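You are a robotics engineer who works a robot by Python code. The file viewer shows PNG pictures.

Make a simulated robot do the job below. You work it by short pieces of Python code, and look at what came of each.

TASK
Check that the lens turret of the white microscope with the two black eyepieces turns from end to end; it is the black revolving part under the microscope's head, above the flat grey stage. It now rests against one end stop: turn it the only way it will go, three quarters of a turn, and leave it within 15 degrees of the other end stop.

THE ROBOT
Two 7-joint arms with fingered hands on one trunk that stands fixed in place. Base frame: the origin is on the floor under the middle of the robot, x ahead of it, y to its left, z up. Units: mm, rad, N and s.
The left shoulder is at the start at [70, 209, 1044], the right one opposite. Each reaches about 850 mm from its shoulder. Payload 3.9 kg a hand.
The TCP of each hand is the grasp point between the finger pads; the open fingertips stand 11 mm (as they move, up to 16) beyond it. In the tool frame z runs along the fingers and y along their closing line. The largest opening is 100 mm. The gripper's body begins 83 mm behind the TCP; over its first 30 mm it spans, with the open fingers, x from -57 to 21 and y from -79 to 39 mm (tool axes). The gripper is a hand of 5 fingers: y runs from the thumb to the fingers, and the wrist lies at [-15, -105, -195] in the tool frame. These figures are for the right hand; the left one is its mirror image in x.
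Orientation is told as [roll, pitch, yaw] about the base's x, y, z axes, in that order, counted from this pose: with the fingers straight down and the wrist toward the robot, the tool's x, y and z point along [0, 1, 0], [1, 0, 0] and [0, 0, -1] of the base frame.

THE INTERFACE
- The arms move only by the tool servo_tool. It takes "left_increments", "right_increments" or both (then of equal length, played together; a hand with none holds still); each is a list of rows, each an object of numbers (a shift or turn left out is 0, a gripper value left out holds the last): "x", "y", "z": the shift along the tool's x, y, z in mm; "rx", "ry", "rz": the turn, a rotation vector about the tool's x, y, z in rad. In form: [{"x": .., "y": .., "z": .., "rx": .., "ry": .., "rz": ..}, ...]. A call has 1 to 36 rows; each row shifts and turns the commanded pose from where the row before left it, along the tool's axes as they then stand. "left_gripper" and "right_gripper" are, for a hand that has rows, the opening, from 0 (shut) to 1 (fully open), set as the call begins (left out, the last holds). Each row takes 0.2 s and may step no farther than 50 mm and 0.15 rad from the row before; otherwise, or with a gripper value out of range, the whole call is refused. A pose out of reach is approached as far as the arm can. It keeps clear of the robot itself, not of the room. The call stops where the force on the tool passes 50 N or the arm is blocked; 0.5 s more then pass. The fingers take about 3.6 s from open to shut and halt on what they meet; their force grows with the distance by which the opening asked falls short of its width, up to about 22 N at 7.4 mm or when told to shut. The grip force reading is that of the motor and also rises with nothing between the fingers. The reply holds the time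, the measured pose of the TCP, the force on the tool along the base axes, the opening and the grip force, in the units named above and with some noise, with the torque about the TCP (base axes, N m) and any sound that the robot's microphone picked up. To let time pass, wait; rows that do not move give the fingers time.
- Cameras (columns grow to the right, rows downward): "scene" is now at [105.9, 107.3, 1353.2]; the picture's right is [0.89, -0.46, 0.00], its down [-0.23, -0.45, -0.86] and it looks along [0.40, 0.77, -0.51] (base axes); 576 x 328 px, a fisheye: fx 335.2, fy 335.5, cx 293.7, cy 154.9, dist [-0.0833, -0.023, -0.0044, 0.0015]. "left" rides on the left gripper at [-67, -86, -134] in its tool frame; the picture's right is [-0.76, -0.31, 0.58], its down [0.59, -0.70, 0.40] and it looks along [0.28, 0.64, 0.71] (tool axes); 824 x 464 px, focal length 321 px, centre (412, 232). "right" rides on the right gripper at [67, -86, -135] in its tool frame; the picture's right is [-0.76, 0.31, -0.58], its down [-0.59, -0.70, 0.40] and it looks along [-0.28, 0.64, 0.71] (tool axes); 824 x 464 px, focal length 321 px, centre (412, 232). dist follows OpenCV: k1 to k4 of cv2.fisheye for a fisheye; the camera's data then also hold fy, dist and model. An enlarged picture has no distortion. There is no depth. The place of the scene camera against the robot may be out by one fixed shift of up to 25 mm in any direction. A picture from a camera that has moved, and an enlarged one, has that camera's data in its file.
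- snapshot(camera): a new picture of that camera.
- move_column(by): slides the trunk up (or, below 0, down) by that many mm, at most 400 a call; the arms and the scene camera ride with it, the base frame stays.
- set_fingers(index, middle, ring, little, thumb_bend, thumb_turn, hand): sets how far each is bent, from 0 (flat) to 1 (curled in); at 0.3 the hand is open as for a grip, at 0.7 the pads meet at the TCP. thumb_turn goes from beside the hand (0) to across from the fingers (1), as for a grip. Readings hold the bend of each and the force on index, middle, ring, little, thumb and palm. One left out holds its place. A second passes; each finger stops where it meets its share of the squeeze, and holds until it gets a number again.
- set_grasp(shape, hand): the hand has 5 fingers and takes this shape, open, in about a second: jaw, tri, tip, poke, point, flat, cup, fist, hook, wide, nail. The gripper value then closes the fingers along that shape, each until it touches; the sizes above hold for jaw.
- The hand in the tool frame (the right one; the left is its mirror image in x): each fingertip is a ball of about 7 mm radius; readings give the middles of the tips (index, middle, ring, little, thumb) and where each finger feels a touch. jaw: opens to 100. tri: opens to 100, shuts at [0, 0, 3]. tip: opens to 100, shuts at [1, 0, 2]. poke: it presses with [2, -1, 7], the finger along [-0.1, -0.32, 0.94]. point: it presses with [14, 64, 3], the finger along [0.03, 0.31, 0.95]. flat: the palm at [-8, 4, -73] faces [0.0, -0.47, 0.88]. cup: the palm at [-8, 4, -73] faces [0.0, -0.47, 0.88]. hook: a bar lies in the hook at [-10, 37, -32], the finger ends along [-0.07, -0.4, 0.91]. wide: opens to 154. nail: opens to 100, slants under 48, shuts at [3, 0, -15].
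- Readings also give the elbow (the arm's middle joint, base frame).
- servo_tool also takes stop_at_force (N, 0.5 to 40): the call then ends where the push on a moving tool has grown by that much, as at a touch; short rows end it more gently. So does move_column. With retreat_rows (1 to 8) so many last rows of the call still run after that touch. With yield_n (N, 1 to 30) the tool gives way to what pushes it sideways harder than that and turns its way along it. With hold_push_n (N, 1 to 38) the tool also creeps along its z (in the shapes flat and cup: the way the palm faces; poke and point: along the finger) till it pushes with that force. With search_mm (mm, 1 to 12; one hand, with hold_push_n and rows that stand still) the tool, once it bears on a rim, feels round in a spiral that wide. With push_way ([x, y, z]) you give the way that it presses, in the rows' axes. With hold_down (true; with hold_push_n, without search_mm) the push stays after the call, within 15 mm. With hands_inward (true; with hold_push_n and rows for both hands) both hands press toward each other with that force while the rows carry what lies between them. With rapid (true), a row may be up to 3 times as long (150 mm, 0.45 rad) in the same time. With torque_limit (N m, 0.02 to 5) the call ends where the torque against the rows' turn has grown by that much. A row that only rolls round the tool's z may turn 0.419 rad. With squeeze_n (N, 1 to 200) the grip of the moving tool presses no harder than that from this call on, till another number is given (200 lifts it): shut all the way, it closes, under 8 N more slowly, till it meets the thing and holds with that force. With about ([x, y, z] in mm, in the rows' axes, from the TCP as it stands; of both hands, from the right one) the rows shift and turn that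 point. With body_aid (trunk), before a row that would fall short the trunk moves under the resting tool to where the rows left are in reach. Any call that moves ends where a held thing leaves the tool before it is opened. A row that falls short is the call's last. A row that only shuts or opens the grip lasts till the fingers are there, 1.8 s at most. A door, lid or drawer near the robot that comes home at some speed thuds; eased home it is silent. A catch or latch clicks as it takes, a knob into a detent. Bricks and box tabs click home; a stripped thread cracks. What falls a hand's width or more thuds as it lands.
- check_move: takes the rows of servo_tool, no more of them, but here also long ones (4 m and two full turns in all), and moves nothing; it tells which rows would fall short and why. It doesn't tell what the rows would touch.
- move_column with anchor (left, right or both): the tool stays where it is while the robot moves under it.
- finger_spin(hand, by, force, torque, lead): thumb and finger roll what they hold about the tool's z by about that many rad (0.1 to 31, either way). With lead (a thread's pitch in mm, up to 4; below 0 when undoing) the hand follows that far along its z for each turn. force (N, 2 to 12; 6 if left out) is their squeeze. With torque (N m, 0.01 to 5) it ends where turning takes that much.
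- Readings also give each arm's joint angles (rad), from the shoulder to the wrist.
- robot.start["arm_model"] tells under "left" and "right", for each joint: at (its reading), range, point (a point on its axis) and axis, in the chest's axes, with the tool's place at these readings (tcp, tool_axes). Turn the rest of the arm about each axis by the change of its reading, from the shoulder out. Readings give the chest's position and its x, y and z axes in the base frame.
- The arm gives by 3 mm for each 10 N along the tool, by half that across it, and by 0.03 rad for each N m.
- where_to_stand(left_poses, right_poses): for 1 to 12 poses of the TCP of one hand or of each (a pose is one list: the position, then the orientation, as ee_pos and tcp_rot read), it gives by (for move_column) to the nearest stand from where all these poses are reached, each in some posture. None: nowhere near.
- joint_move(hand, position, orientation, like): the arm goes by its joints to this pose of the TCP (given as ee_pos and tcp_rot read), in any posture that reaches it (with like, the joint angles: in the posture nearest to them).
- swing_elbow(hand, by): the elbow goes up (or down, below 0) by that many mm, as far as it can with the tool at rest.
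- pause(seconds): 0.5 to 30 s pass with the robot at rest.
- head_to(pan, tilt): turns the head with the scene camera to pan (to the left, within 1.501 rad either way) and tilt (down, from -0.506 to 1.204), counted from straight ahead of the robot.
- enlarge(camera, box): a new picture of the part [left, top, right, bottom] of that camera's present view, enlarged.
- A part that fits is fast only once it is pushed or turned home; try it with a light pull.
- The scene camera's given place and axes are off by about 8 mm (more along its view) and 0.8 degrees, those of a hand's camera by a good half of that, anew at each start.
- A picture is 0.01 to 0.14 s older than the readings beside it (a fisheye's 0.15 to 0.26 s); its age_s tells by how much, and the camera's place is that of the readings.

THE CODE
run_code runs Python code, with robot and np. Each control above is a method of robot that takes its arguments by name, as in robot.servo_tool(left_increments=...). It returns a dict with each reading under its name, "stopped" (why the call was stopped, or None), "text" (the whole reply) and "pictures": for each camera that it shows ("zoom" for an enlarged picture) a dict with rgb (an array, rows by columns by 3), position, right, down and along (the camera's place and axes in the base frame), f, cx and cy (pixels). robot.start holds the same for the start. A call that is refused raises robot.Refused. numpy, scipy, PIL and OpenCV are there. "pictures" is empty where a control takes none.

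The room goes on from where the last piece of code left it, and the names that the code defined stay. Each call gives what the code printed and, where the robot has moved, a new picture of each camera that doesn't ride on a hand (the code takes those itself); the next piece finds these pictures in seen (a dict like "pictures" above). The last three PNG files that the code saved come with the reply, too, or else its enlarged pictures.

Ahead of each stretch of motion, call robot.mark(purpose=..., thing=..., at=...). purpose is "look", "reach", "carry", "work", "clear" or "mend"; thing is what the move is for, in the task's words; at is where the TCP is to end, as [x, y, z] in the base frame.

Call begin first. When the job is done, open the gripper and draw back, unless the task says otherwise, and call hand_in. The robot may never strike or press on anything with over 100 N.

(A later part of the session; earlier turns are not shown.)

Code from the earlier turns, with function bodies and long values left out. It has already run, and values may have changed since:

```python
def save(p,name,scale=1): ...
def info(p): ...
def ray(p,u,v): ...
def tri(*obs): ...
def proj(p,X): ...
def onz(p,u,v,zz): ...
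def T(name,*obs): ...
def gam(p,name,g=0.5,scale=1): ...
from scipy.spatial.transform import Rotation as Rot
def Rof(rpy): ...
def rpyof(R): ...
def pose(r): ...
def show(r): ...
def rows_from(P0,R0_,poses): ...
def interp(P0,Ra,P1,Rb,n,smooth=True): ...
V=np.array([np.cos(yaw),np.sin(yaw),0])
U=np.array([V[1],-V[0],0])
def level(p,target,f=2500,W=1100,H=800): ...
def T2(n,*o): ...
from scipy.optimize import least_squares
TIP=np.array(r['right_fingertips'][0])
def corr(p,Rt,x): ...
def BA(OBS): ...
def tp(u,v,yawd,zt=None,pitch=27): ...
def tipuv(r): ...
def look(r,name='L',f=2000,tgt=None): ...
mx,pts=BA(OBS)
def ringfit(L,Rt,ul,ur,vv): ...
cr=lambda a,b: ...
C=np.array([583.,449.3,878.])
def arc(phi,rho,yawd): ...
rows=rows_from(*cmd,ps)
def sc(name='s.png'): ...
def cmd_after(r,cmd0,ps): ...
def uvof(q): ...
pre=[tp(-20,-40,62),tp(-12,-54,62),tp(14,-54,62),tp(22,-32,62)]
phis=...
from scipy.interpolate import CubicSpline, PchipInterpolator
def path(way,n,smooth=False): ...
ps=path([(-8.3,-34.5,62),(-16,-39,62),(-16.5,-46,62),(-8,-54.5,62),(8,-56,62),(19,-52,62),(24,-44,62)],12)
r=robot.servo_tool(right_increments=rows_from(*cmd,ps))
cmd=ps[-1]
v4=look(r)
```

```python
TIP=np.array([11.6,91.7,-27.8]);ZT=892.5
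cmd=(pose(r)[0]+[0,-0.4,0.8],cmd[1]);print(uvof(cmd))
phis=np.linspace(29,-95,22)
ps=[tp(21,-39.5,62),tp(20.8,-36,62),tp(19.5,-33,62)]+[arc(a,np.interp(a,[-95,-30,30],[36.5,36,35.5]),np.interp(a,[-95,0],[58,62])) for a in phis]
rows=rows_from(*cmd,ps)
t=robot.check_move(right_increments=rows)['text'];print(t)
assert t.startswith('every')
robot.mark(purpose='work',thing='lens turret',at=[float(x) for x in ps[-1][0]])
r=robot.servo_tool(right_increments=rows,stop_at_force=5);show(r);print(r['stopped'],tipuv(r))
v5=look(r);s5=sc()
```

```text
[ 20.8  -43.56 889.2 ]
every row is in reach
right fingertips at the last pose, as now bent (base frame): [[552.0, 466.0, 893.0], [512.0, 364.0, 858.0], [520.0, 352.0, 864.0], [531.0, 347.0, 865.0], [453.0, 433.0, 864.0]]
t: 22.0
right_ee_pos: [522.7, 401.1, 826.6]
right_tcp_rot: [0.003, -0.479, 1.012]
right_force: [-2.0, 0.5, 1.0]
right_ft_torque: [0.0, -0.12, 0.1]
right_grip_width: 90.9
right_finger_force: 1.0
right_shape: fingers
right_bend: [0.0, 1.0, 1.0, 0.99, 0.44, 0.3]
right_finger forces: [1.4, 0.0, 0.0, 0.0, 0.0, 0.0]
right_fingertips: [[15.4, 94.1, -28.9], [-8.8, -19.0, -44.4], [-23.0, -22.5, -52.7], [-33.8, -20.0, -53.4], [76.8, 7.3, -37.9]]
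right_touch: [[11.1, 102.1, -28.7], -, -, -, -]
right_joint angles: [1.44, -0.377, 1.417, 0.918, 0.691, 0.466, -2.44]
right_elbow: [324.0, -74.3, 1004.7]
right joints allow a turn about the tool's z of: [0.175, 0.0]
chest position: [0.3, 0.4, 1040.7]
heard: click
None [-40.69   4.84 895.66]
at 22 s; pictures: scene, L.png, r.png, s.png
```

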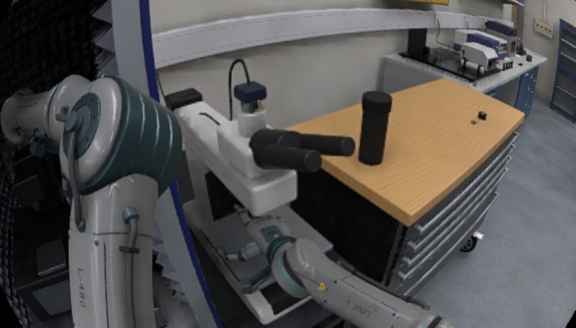

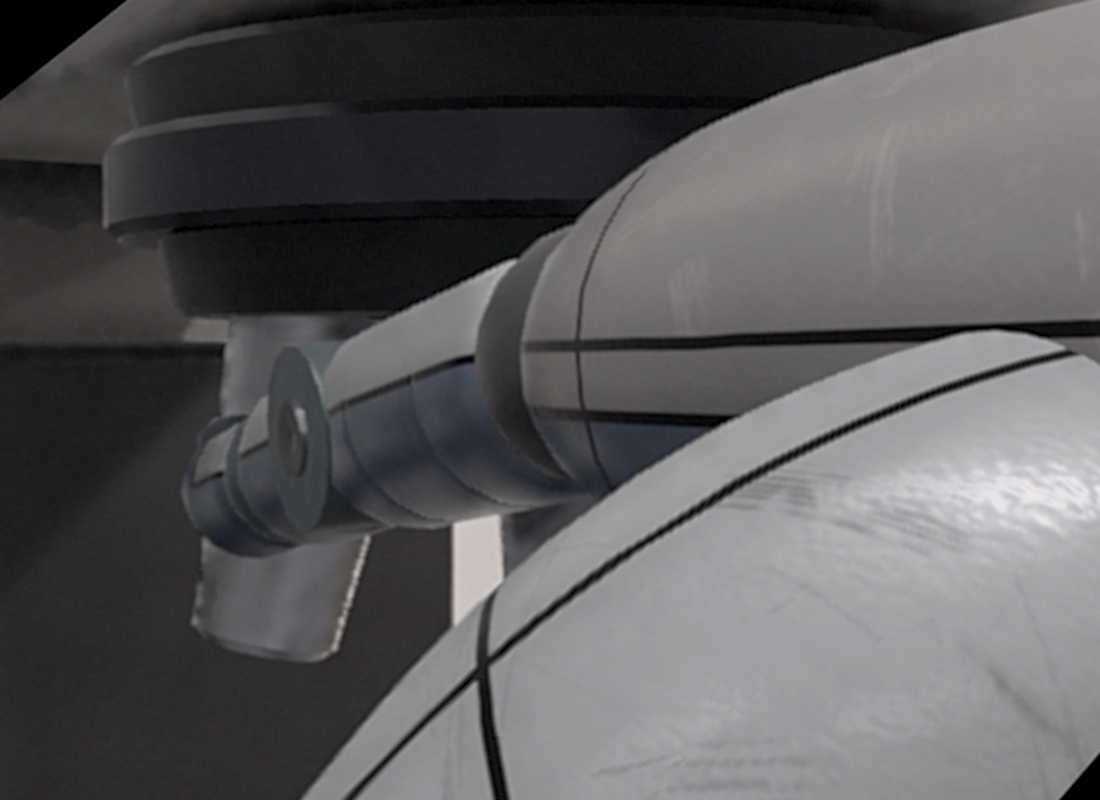

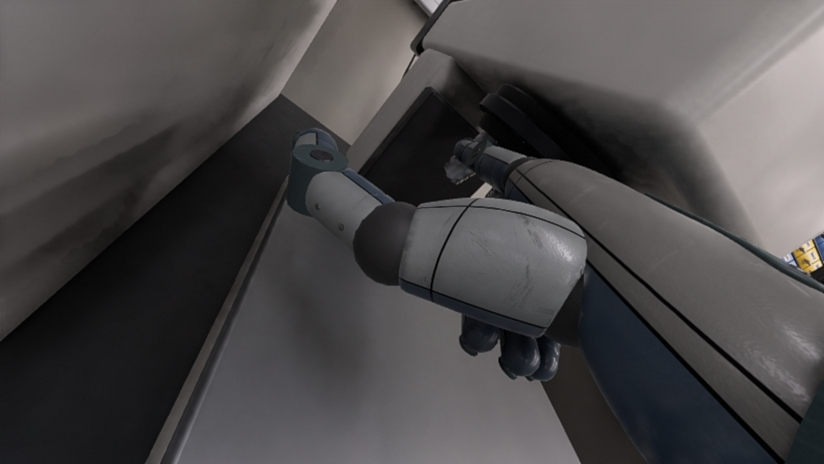

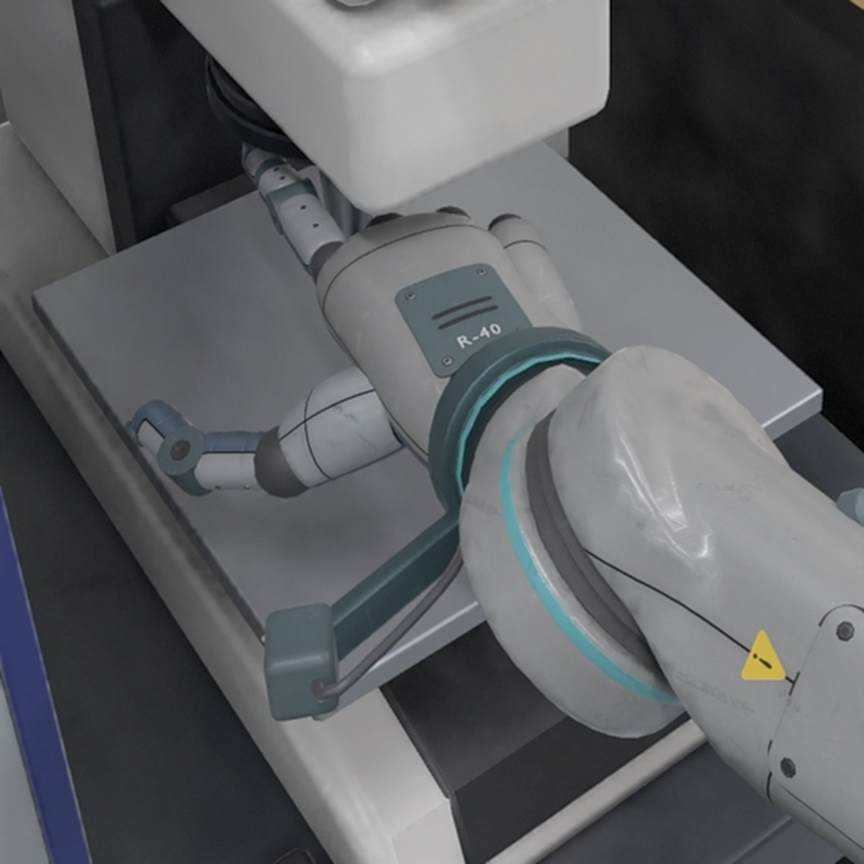

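```python
cmd=ps[-1];ZT=891.5
ps=path([(-36.4,3.2,58),(-40,-15,58),(-41,-36,59),(-32,-52,60),(-10,-57,62),(20,-52,63),(42,-41,64),(48.5,-29,64)],16,True)
for ys in (64,68):
    nxt=[tp(49,-20,ys),tp(47,-14,ys),tp(40,-21,ys),tp(30,-28,ys)]+[arc(a,35.5,62) for a in np.linspace(30,-72,10)]
    print(robot.check_move(right_increments=rows_from(*cmd,ps+nxt))['text'])
robot.mark(purpose='reach',thing='lens turret',at=[float(x) for x in ps[-1][0]])
r=robot.servo_tool(right_increments=rows_from(*cmd,ps));show(r);cmd=ps[-1]
print(cmd[0],rpyof(cmd[1]),tipuv(r))
v6=look(r);s6=sc()
```

```text
right hand would fall short: row 13, 14, 15, 16, 17 (row 13: joint 7 at its end (1 is at the shoulder); short by 4.0 mm and 0.0 rad; another posture of the arm reaches the last pose; with body_aid the robot looks for a place from which the rows are in reach)
right fingertips at the last pose, as now bent (base frame): [[553.0, 450.0, 893.0], [517.0, 348.0, 857.0], [526.0, 336.0, 863.0], [537.0, 332.0, 864.0], [454.0, 412.0, 863.0]]
right hand would fall short: row 13, 14, 15, 16, 17 (row 13: joint 7 at its end (1 is at the shoulder); short by 4.0 mm and 0.0 rad; another posture of the arm reaches the last pose; with body_aid the robot looks for a place from which the rows are in reach)
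right fingertips at the last pose, as now bent (base frame): [[553.0, 450.0, 893.0], [517.0, 348.0, 857.0], [526.0, 335.0, 863.0], [537.0, 332.0, 864.0], [454.0, 412.0, 863.0]]
t: 25.4
right_ee_pos: [576.1, 325.8, 825.7]
right_tcp_rot: [0.001, -0.469, 1.111]
right_force: [0.0, -0.3, 0.6]
right_ft_torque: [0.04, 0.0, 0.04]
right_grip_width: 91.6
right_finger_force: 0.0
right_shape: fingers
right_bend: [0.0, 1.0, 1.0, 0.99, 0.44, 0.27]
right_finger forces: [0.0, 0.0, 0.0, 0.0, 0.1, 0.0]
right_fingertips: [[12.4, 93.2, -28.5], [-8.8, -19.0, -44.4], [-23.0, -22.5, -52.7], [-33.8, -20.0, -53.4], [76.6, 9.3, -37.5]]
right_joint angles: [1.58, -0.183, 1.239, 0.99, 1.559, 0.216, -3.032]
right_elbow: [349.2, -130.0, 1034.9]
right hand out of reach, approached as far as the arm can: row 13 (row 13: joint 7 at its end (1 is at the shoulder); short by 4.0 mm and 0.0 rad)
right joints allow a turn about the tool's z of: [0.0, 0.0]
chest position: [0.8, -1.2, 1043.5]
[597.64 337.36 825.1 ] [ 0.   -0.47  1.12] [ 32.45 -46.39 893.26]
at 25 s; pictures: scene, L.png, r.png, s.png
```

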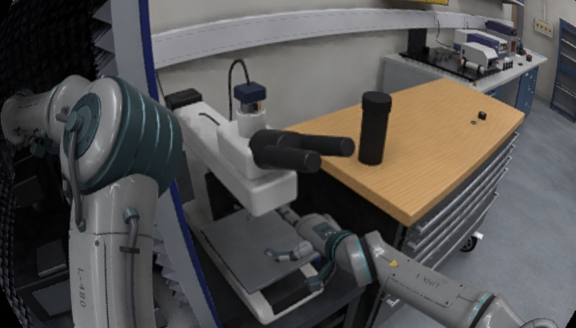

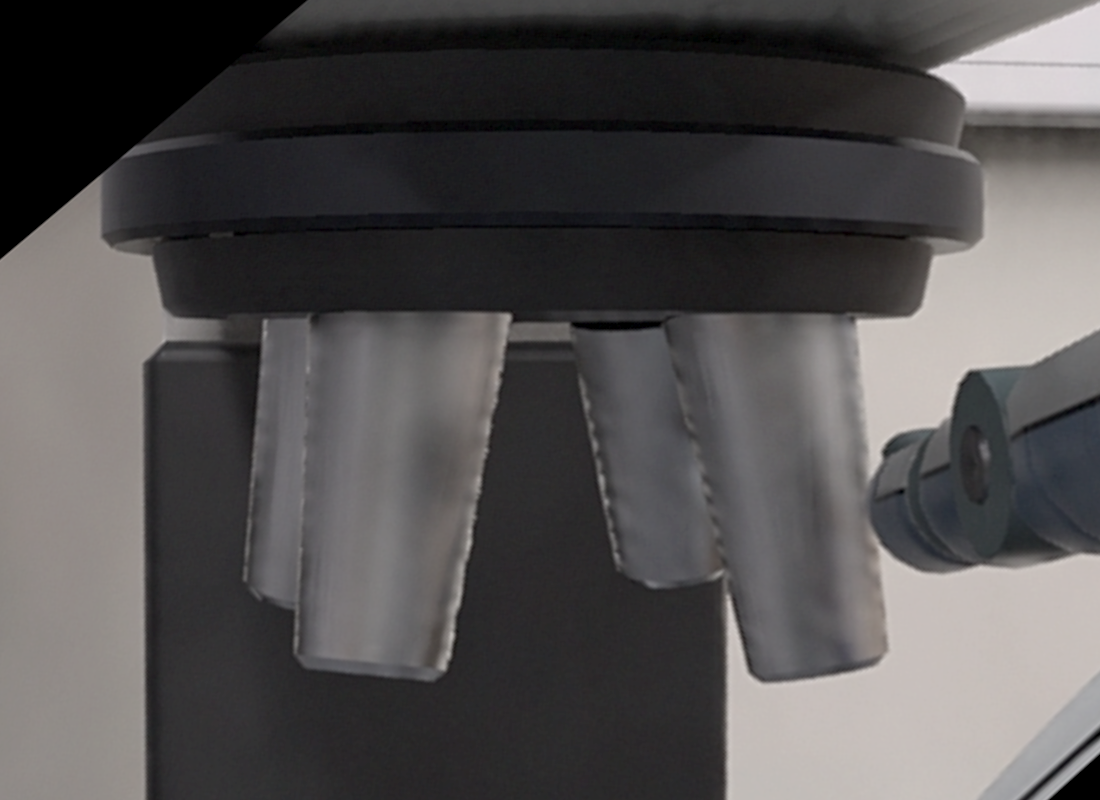

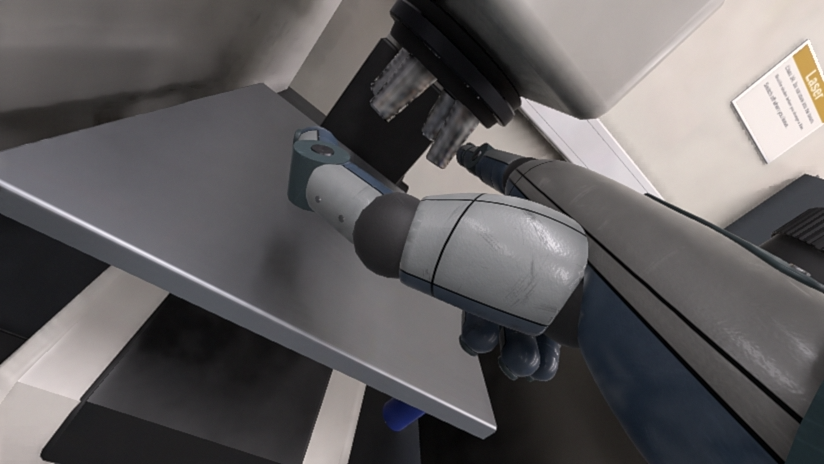

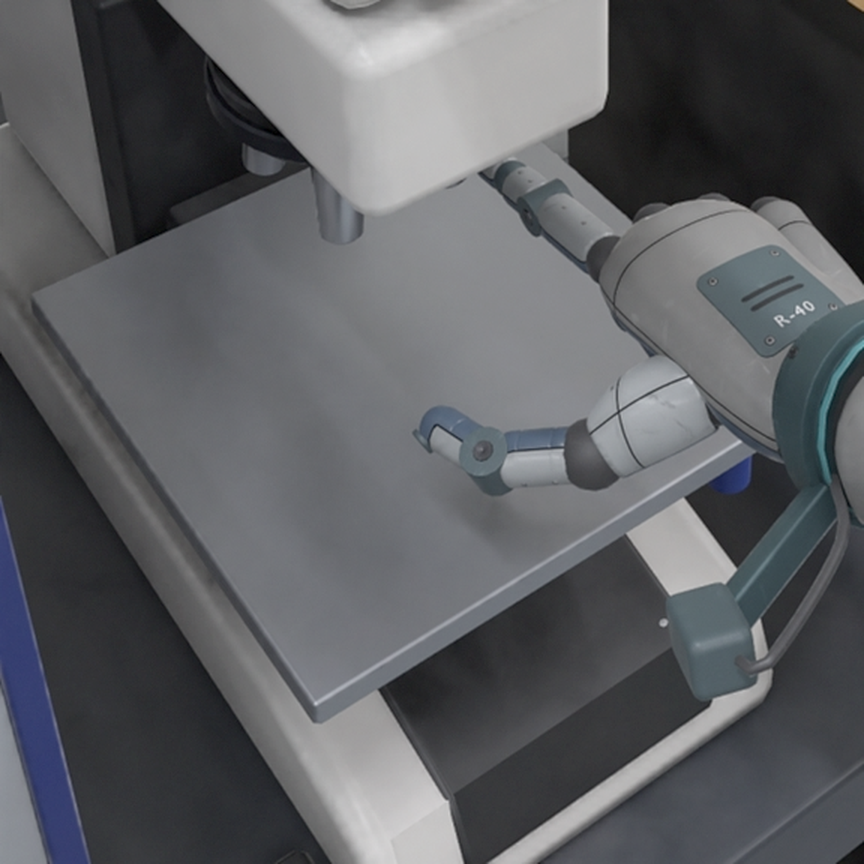

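```python
def angle(view,us,guess,sil):
    p,b,L,(P_,R_)=view;q=corr(L,R_,mx)
    off=np.mean(sil)-proj(q,[C[0],C[1],925])[0]
    def res(x):
        return [proj(q,C+36.1*(U*np.sin(np.radians(x[0]+a))-V*np.cos(np.radians(x[0]+a))))[0]+off-u for a,u in us.items()]
    s=least_squares(res,[guess]);return s.x[0],s.fun,off
print('before',angle(v4,{0:637,-90:256,90:838,180:495},0,(110,1001)))
print('now',angle(v6,{90:372,180:818,270:675,0:308},-120,(102,983)))
cmd=(pose(r)[0]+[0,0,0.],Rof([0,-np.radians(27),1.111]));print(uvof(cmd))
def tpr(u,v,yawd,roll=0,pitch=27):
    Rr=Rof([0,-np.radians(pitch),np.radians(yawd)]);f=np.array([np.cos(np.radians(yawd)),np.sin(np.radians(yawd)),0])
    Rr=Rot.from_rotvec(f*np.radians(roll)).as_matrix()@Rr
    t=np.array([C[0],C[1],ZT])+u*U+v*V
    return t-Rr@TIP,Rr
TIP=np.array([12.3,92.6,-28.5])
for ys,ro in [(64,0),(60,0),(56,0),(68,0),(64,4),(64,8),(60,4)]:
    nxt=[tpr(np.interp(s,[0,.5,1],[32,46,48]),np.interp(s,[0,.5,1],[-47,-36,-16]),63.6+(ys-63.6)*min(1,2*s),ro*min(1,2*s)) for s in np.linspace(0,1,9)[1:]]
    nxt+=[tpr(40,-21,ys,ro),tpr(30,-28,ys,ro)]+[tpr(35.5*np.sin(np.radians(a)),-35.5*np.cos(np.radians(a)),np.interp(a,[-72,30],[60,ys]),np.interp(a,[-72,30],[0,ro])) for a in np.linspace(30,-72,10)]
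    print(ys,ro,robot.check_move(right_increments=rows_from(*cmd,nxt))['text'].split('\n')[0])
```

```text
before (np.float64(-0.31964694722545006), array([ 1.94, -4.93,  3.84,  0.46]), np.float64(-3.477465022877368))
now (np.float64(-129.55902812148787), array([-2.43,  5.05,  2.87, -4.33]), np.float64(-11.993589933499493))
[ 33.12 -47.62 892.1 ]
64 0 right hand would fall short: row 1, 2, 3, 4, 6, 7, 8 (row 1: joint 7 at its end (1 is at the shoulder); short by 4.0 mm and 0.0 rad; another posture of the arm reaches the last pose; with body_aid the robot looks for a place from which the rows are in reach)
60 0 right hand would fall short: row 7, 8 (row 7: joint 7 at its end (1 is at the shoulder); short by 3.0 mm and 0.0 rad; another posture of the arm reaches the last pose; with body_aid the robot looks for a place from which the rows are in reach)
56 0 every row is in reach
68 0 right hand would fall short: row 1, 2, 3, 4, 5, 6, 7, 8 (row 1: joint 7 at its end (1 is at the shoulder); short by 5.0 mm and 0.017 rad; another posture of the arm reaches the last pose; with body_aid the robot looks for a place from which the rows are in reach)
64 4 right hand would fall short: row 1, 2, 3, 4, 6, 7, 8 (row 1: joint 7 at its end (1 is at the shoulder); short by 3.0 mm and 0.017 rad; another posture of the arm reaches the last pose; with body_aid the robot looks for a place from which the rows are in reach)
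64 8 right hand would fall short: row 1, 2, 3, 6, 7, 8 (row 1: joint 7 at its end (1 is at the shoulder); short by 4.0 mm and 0.035 rad; another posture of the arm reaches the last pose; with body_aid the robot looks for a place from which the rows are in reach)
60 4 right hand would fall short: row 6, 7, 8 (row 6: joint 7 at its end (1 is at the shoulder); short by 6.0 mm and 0.0 rad; another posture of the arm reaches the last pose; with body_aid the robot looks for a place from which the rows are in reach)
at 25 s; pictures: scene
```

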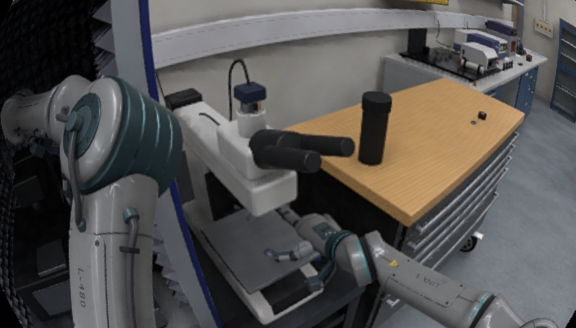

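```python
q=corr(v5[2],v5[3][1],mx)
print([(a,round(float(proj(q,C+36.1*(U*np.sin(np.radians(a))-V*np.cos(np.radians(a))))[0]))) for a in (-120,-125,-130)])
def trail(th,beta,d=15.5):
    a,b=np.radians([th,beta]);return 33.6*np.sin(a)+d*np.cos(b),-33.6*np.cos(a)+d*np.sin(b)
u0,v0,_=uvof(cmd)
ent=path([(u0,v0,63.6),(41,-39,58),(45,-29,56),(46.5,-19.5,56)],8,True)
ths=list(np.linspace(50,-72,19))+[-76,-79]+list(np.arange(-81,-101,-1.6))
ps=[tp(43.8,-18.7,56)]+[tp(*trail(t,np.interp(t,[-110,-18,15,50],[-100,-11,-11,10])),np.interp(t,[-90,20],[60,56])) for t in ths]
print(len(ps))
t=robot.check_move(right_increments=rows_from(*cmd,ent+ps[:22]+ps[-1:]))['text'];print(t)
assert t.startswith('every')
robot.mark(purpose='reach',thing='lens turret',at=[float(x) for x in ent[-1][0]])
r=robot.servo_tool(right_increments=rows_from(*cmd,ent));cmd=ent[-1];print(r['stopped'],tipuv(r),r['right_force'],r['right_finger forces'])
assert not r['stopped'] and np.linalg.norm(pose(r)[0]-cmd[0])<3
robot.mark(purpose='work',thing='lens turret',at=[float(x) for x in ps[28][0]])
r=robot.servo_tool(right_increments=rows_from(*cmd,ps),stop_at_force=5);show(r);print(r['stopped'],tipuv(r))
v7=look(r);s7=sc()
```

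```text
[(-120, 259), (-125, 262), (-130, 268)]
35
every row is in reach
right fingertips at the last pose, as now bent (base frame): [[550.0, 453.0, 891.0], [515.0, 350.0, 855.0], [524.0, 337.0, 861.0], [534.0, 333.0, 862.0], [454.0, 417.0, 862.0]]
None [ 47.02 -18.77 891.85] [-0.2, -0.5, -0.4] [0.0, 0.0, 0.1, 0.1, 0.1, 0.1]
t: 33.4
right_ee_pos: [526.7, 376.5, 823.1]
right_tcp_rot: [0.003, -0.475, 1.039]
right_force: [-0.4, -4.6, -1.4]
right_ft_torque: [0.18, 0.02, -0.04]
right_grip_width: 92.0
right_finger_force: 2.2
right_shape: fingers
right_bend: [0.0, 1.0, 1.0, 0.99, 0.45, 0.25]
right_finger forces: [4.7, 0.0, 0.1, 0.0, 0.0, 0.0]
right_fingertips: [[13.6, 93.8, -29.1], [-8.8, -19.0, -44.4], [-23.0, -22.5, -52.7], [-33.8, -20.0, -53.4], [75.8, 7.4, -38.7]]
right_touch: [[17.3, 101.0, -29.6], -, -, -, -]
right_joint angles: [1.578, -0.302, 1.251, 1.04, 0.731, 0.361, -2.211]
right_elbow: [339.1, -96.7, 1034.0]
right joints allow a turn about the tool's z of: [0.524, 0.0]
chest position: [-0.8, -1.3, 1041.7]
heard: click, click
stopped in row 28 (right hand): the force on the tool changed by as much as was asked; the commanded pose now lies on the row's line, as far along as the tool got
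stopped in row 28 (right hand): the force on the tool changed by as much as was asked; the commanded pose now lies on the row's line, as far along as the tool got [-28.12 -17.03 891.91]
at 33 s; pictures: scene, L.png, r.png, s.png
```

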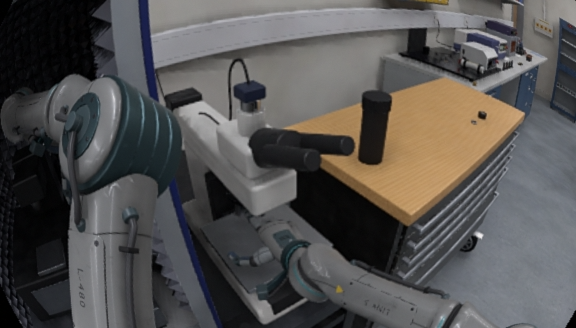

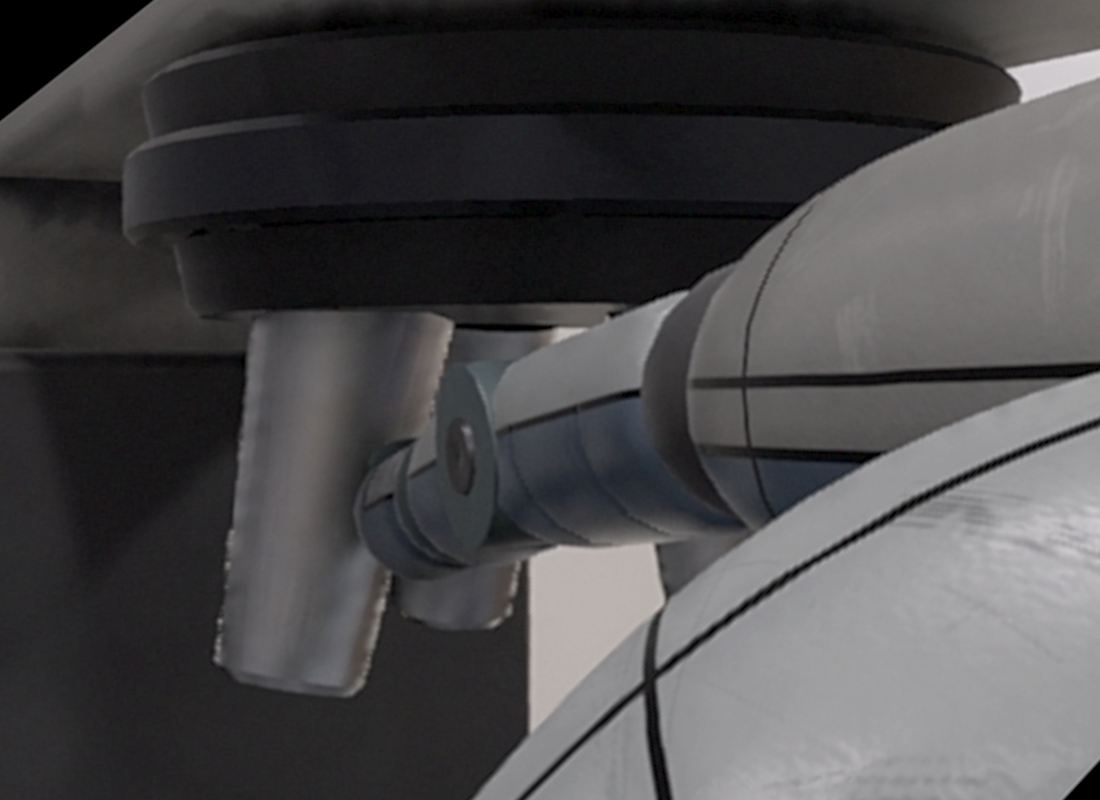

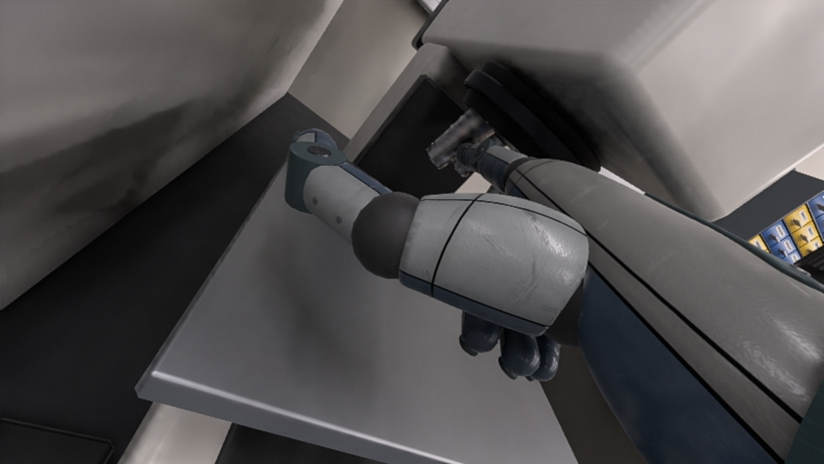

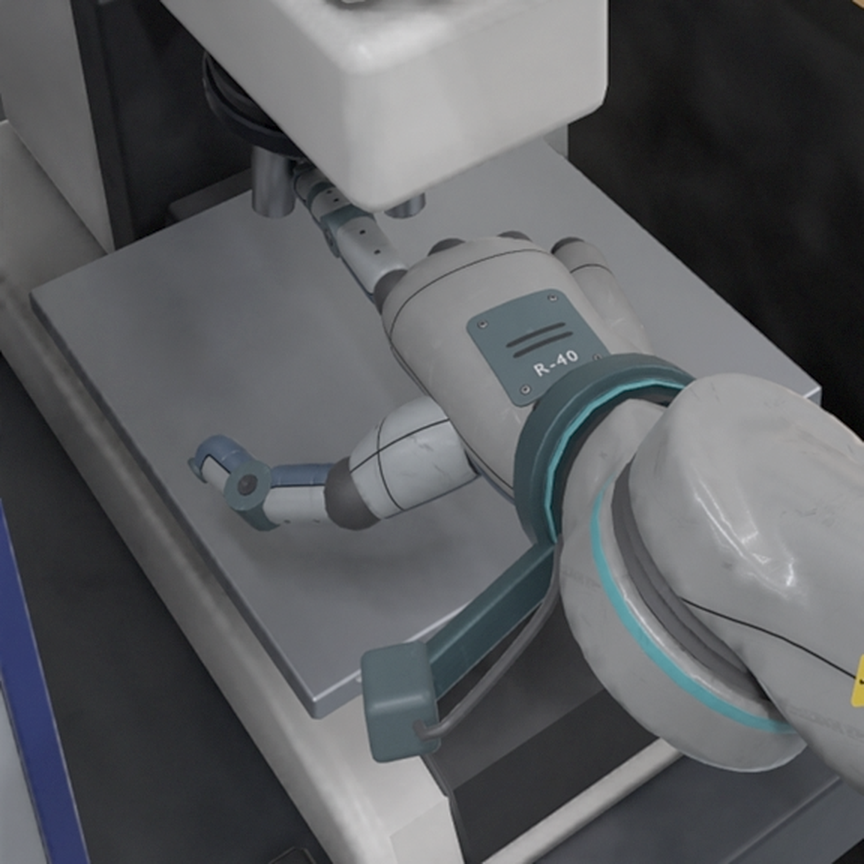

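```python
cmd=(pose(r)[0],ps[27][1]);u0,v0,_=uvof(cmd);print(u0,v0)
out=path([(u0,v0,60),(-32,-50,60),(-32,-100,60),(-26,-165,60)],13,True)
ZT=930.;end=tp(-10,-270,60);ZT=891.5
out2=interp(*out[-1],*end,14)
t=robot.check_move(right_increments=rows_from(*cmd,out+out2))['text'];print(t)
assert t.startswith('every')
robot.mark(purpose='clear',thing='lens turret',at=[float(x) for x in end[0]])
r=robot.servo_tool(right_increments=rows_from(*cmd,out));cmd=out[-1];print(r['stopped'],tipuv(r))
assert not r['stopped'] and tipuv(r)[1]<-155
v8=look(r,f=2800)
r=robot.servo_tool(right_increments=rows_from(*cmd,out2),right_gripper=1);cmd=end;show(r)
s8=sc()
```

```text
-27.53841764108923 -17.744856764460174
every row is in reach
right fingertips at the last pose, as now bent (base frame): [[473.0, 204.0, 931.0], [438.0, 99.0, 894.0], [447.0, 87.0, 899.0], [458.0, 83.0, 900.0], [378.0, 165.0, 901.0]]
None [ -27.89 -165.51  890.41]
t: 39.6
right_ee_pos: [449.4, 137.2, 862.3]
right_tcp_rot: [-0.001, -0.474, 1.042]
right_force: [0.9, 0.0, -0.4]
right_ft_torque: [-0.03, 0.01, 0.0]
right_grip_width: 98.4
right_finger_force: 0.2
right_shape: jaw
right_bend: [0.31, 0.3, 0.3, 0.31, 0.31, 0.98]
right_finger forces: [0.0, 0.1, 0.0, 0.1, 0.1, 0.0]
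right_fingertips: [[7.5, 55.5, -0.1], [-11.3, 57.4, 4.3], [-28.2, 58.2, -0.3], [-42.6, 53.8, -21.6], [-0.1, -58.0, 3.4]]
right_joint angles: [1.712, 0.616, 1.276, 2.138, 0.368, 0.559, -2.079]
right_elbow: [321.1, -352.1, 1070.0]
right joints allow a turn about the tool's z of: [6.283, -2.967]
chest position: [1.0, -0.7, 1041.4]
at 40 s; pictures: scene, L.png, r.png, s.png
```

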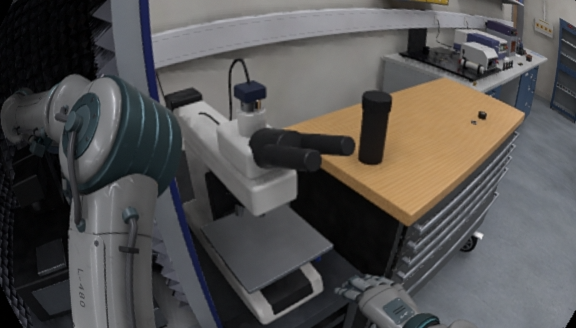

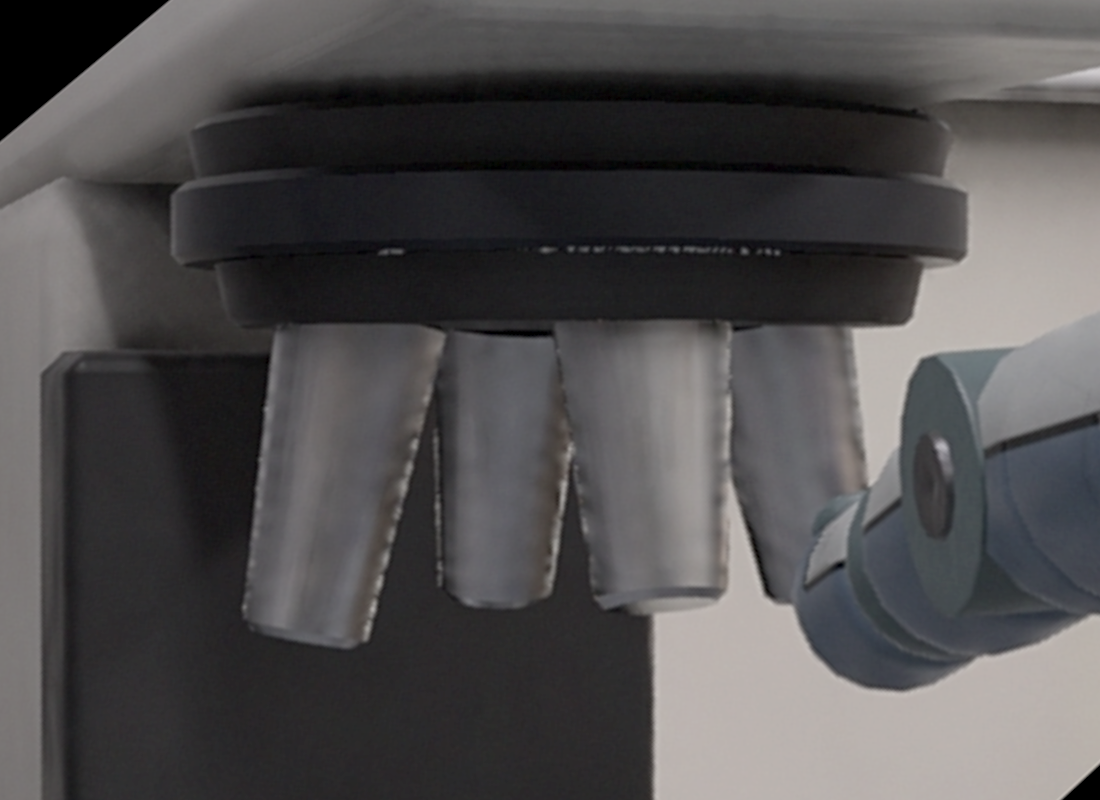

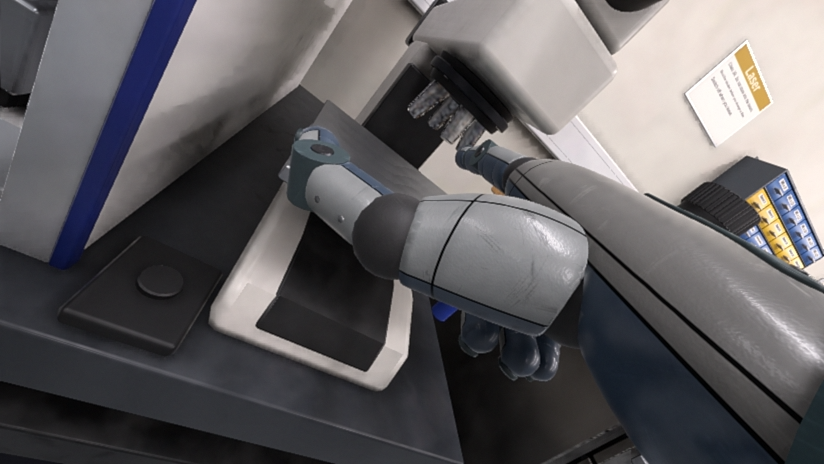

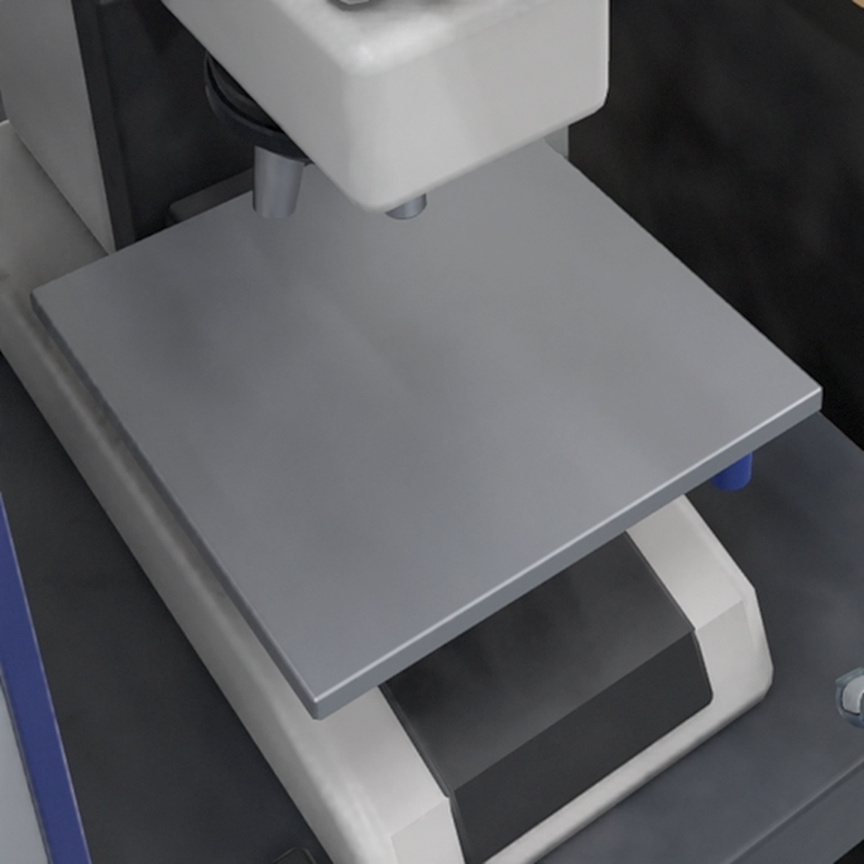

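```python
print(angle(v8,{-90:660,180:307,90:497},-270,(171,968)))
```

```text
(np.float64(-270.2865386051084), array([ 0.38, -6.12, -1.01]), np.float64(8.654870182502918))
at 40 s; pictures: none, as the robot has not moved
```

Request:
hand_in()

```text
Handed in.
```

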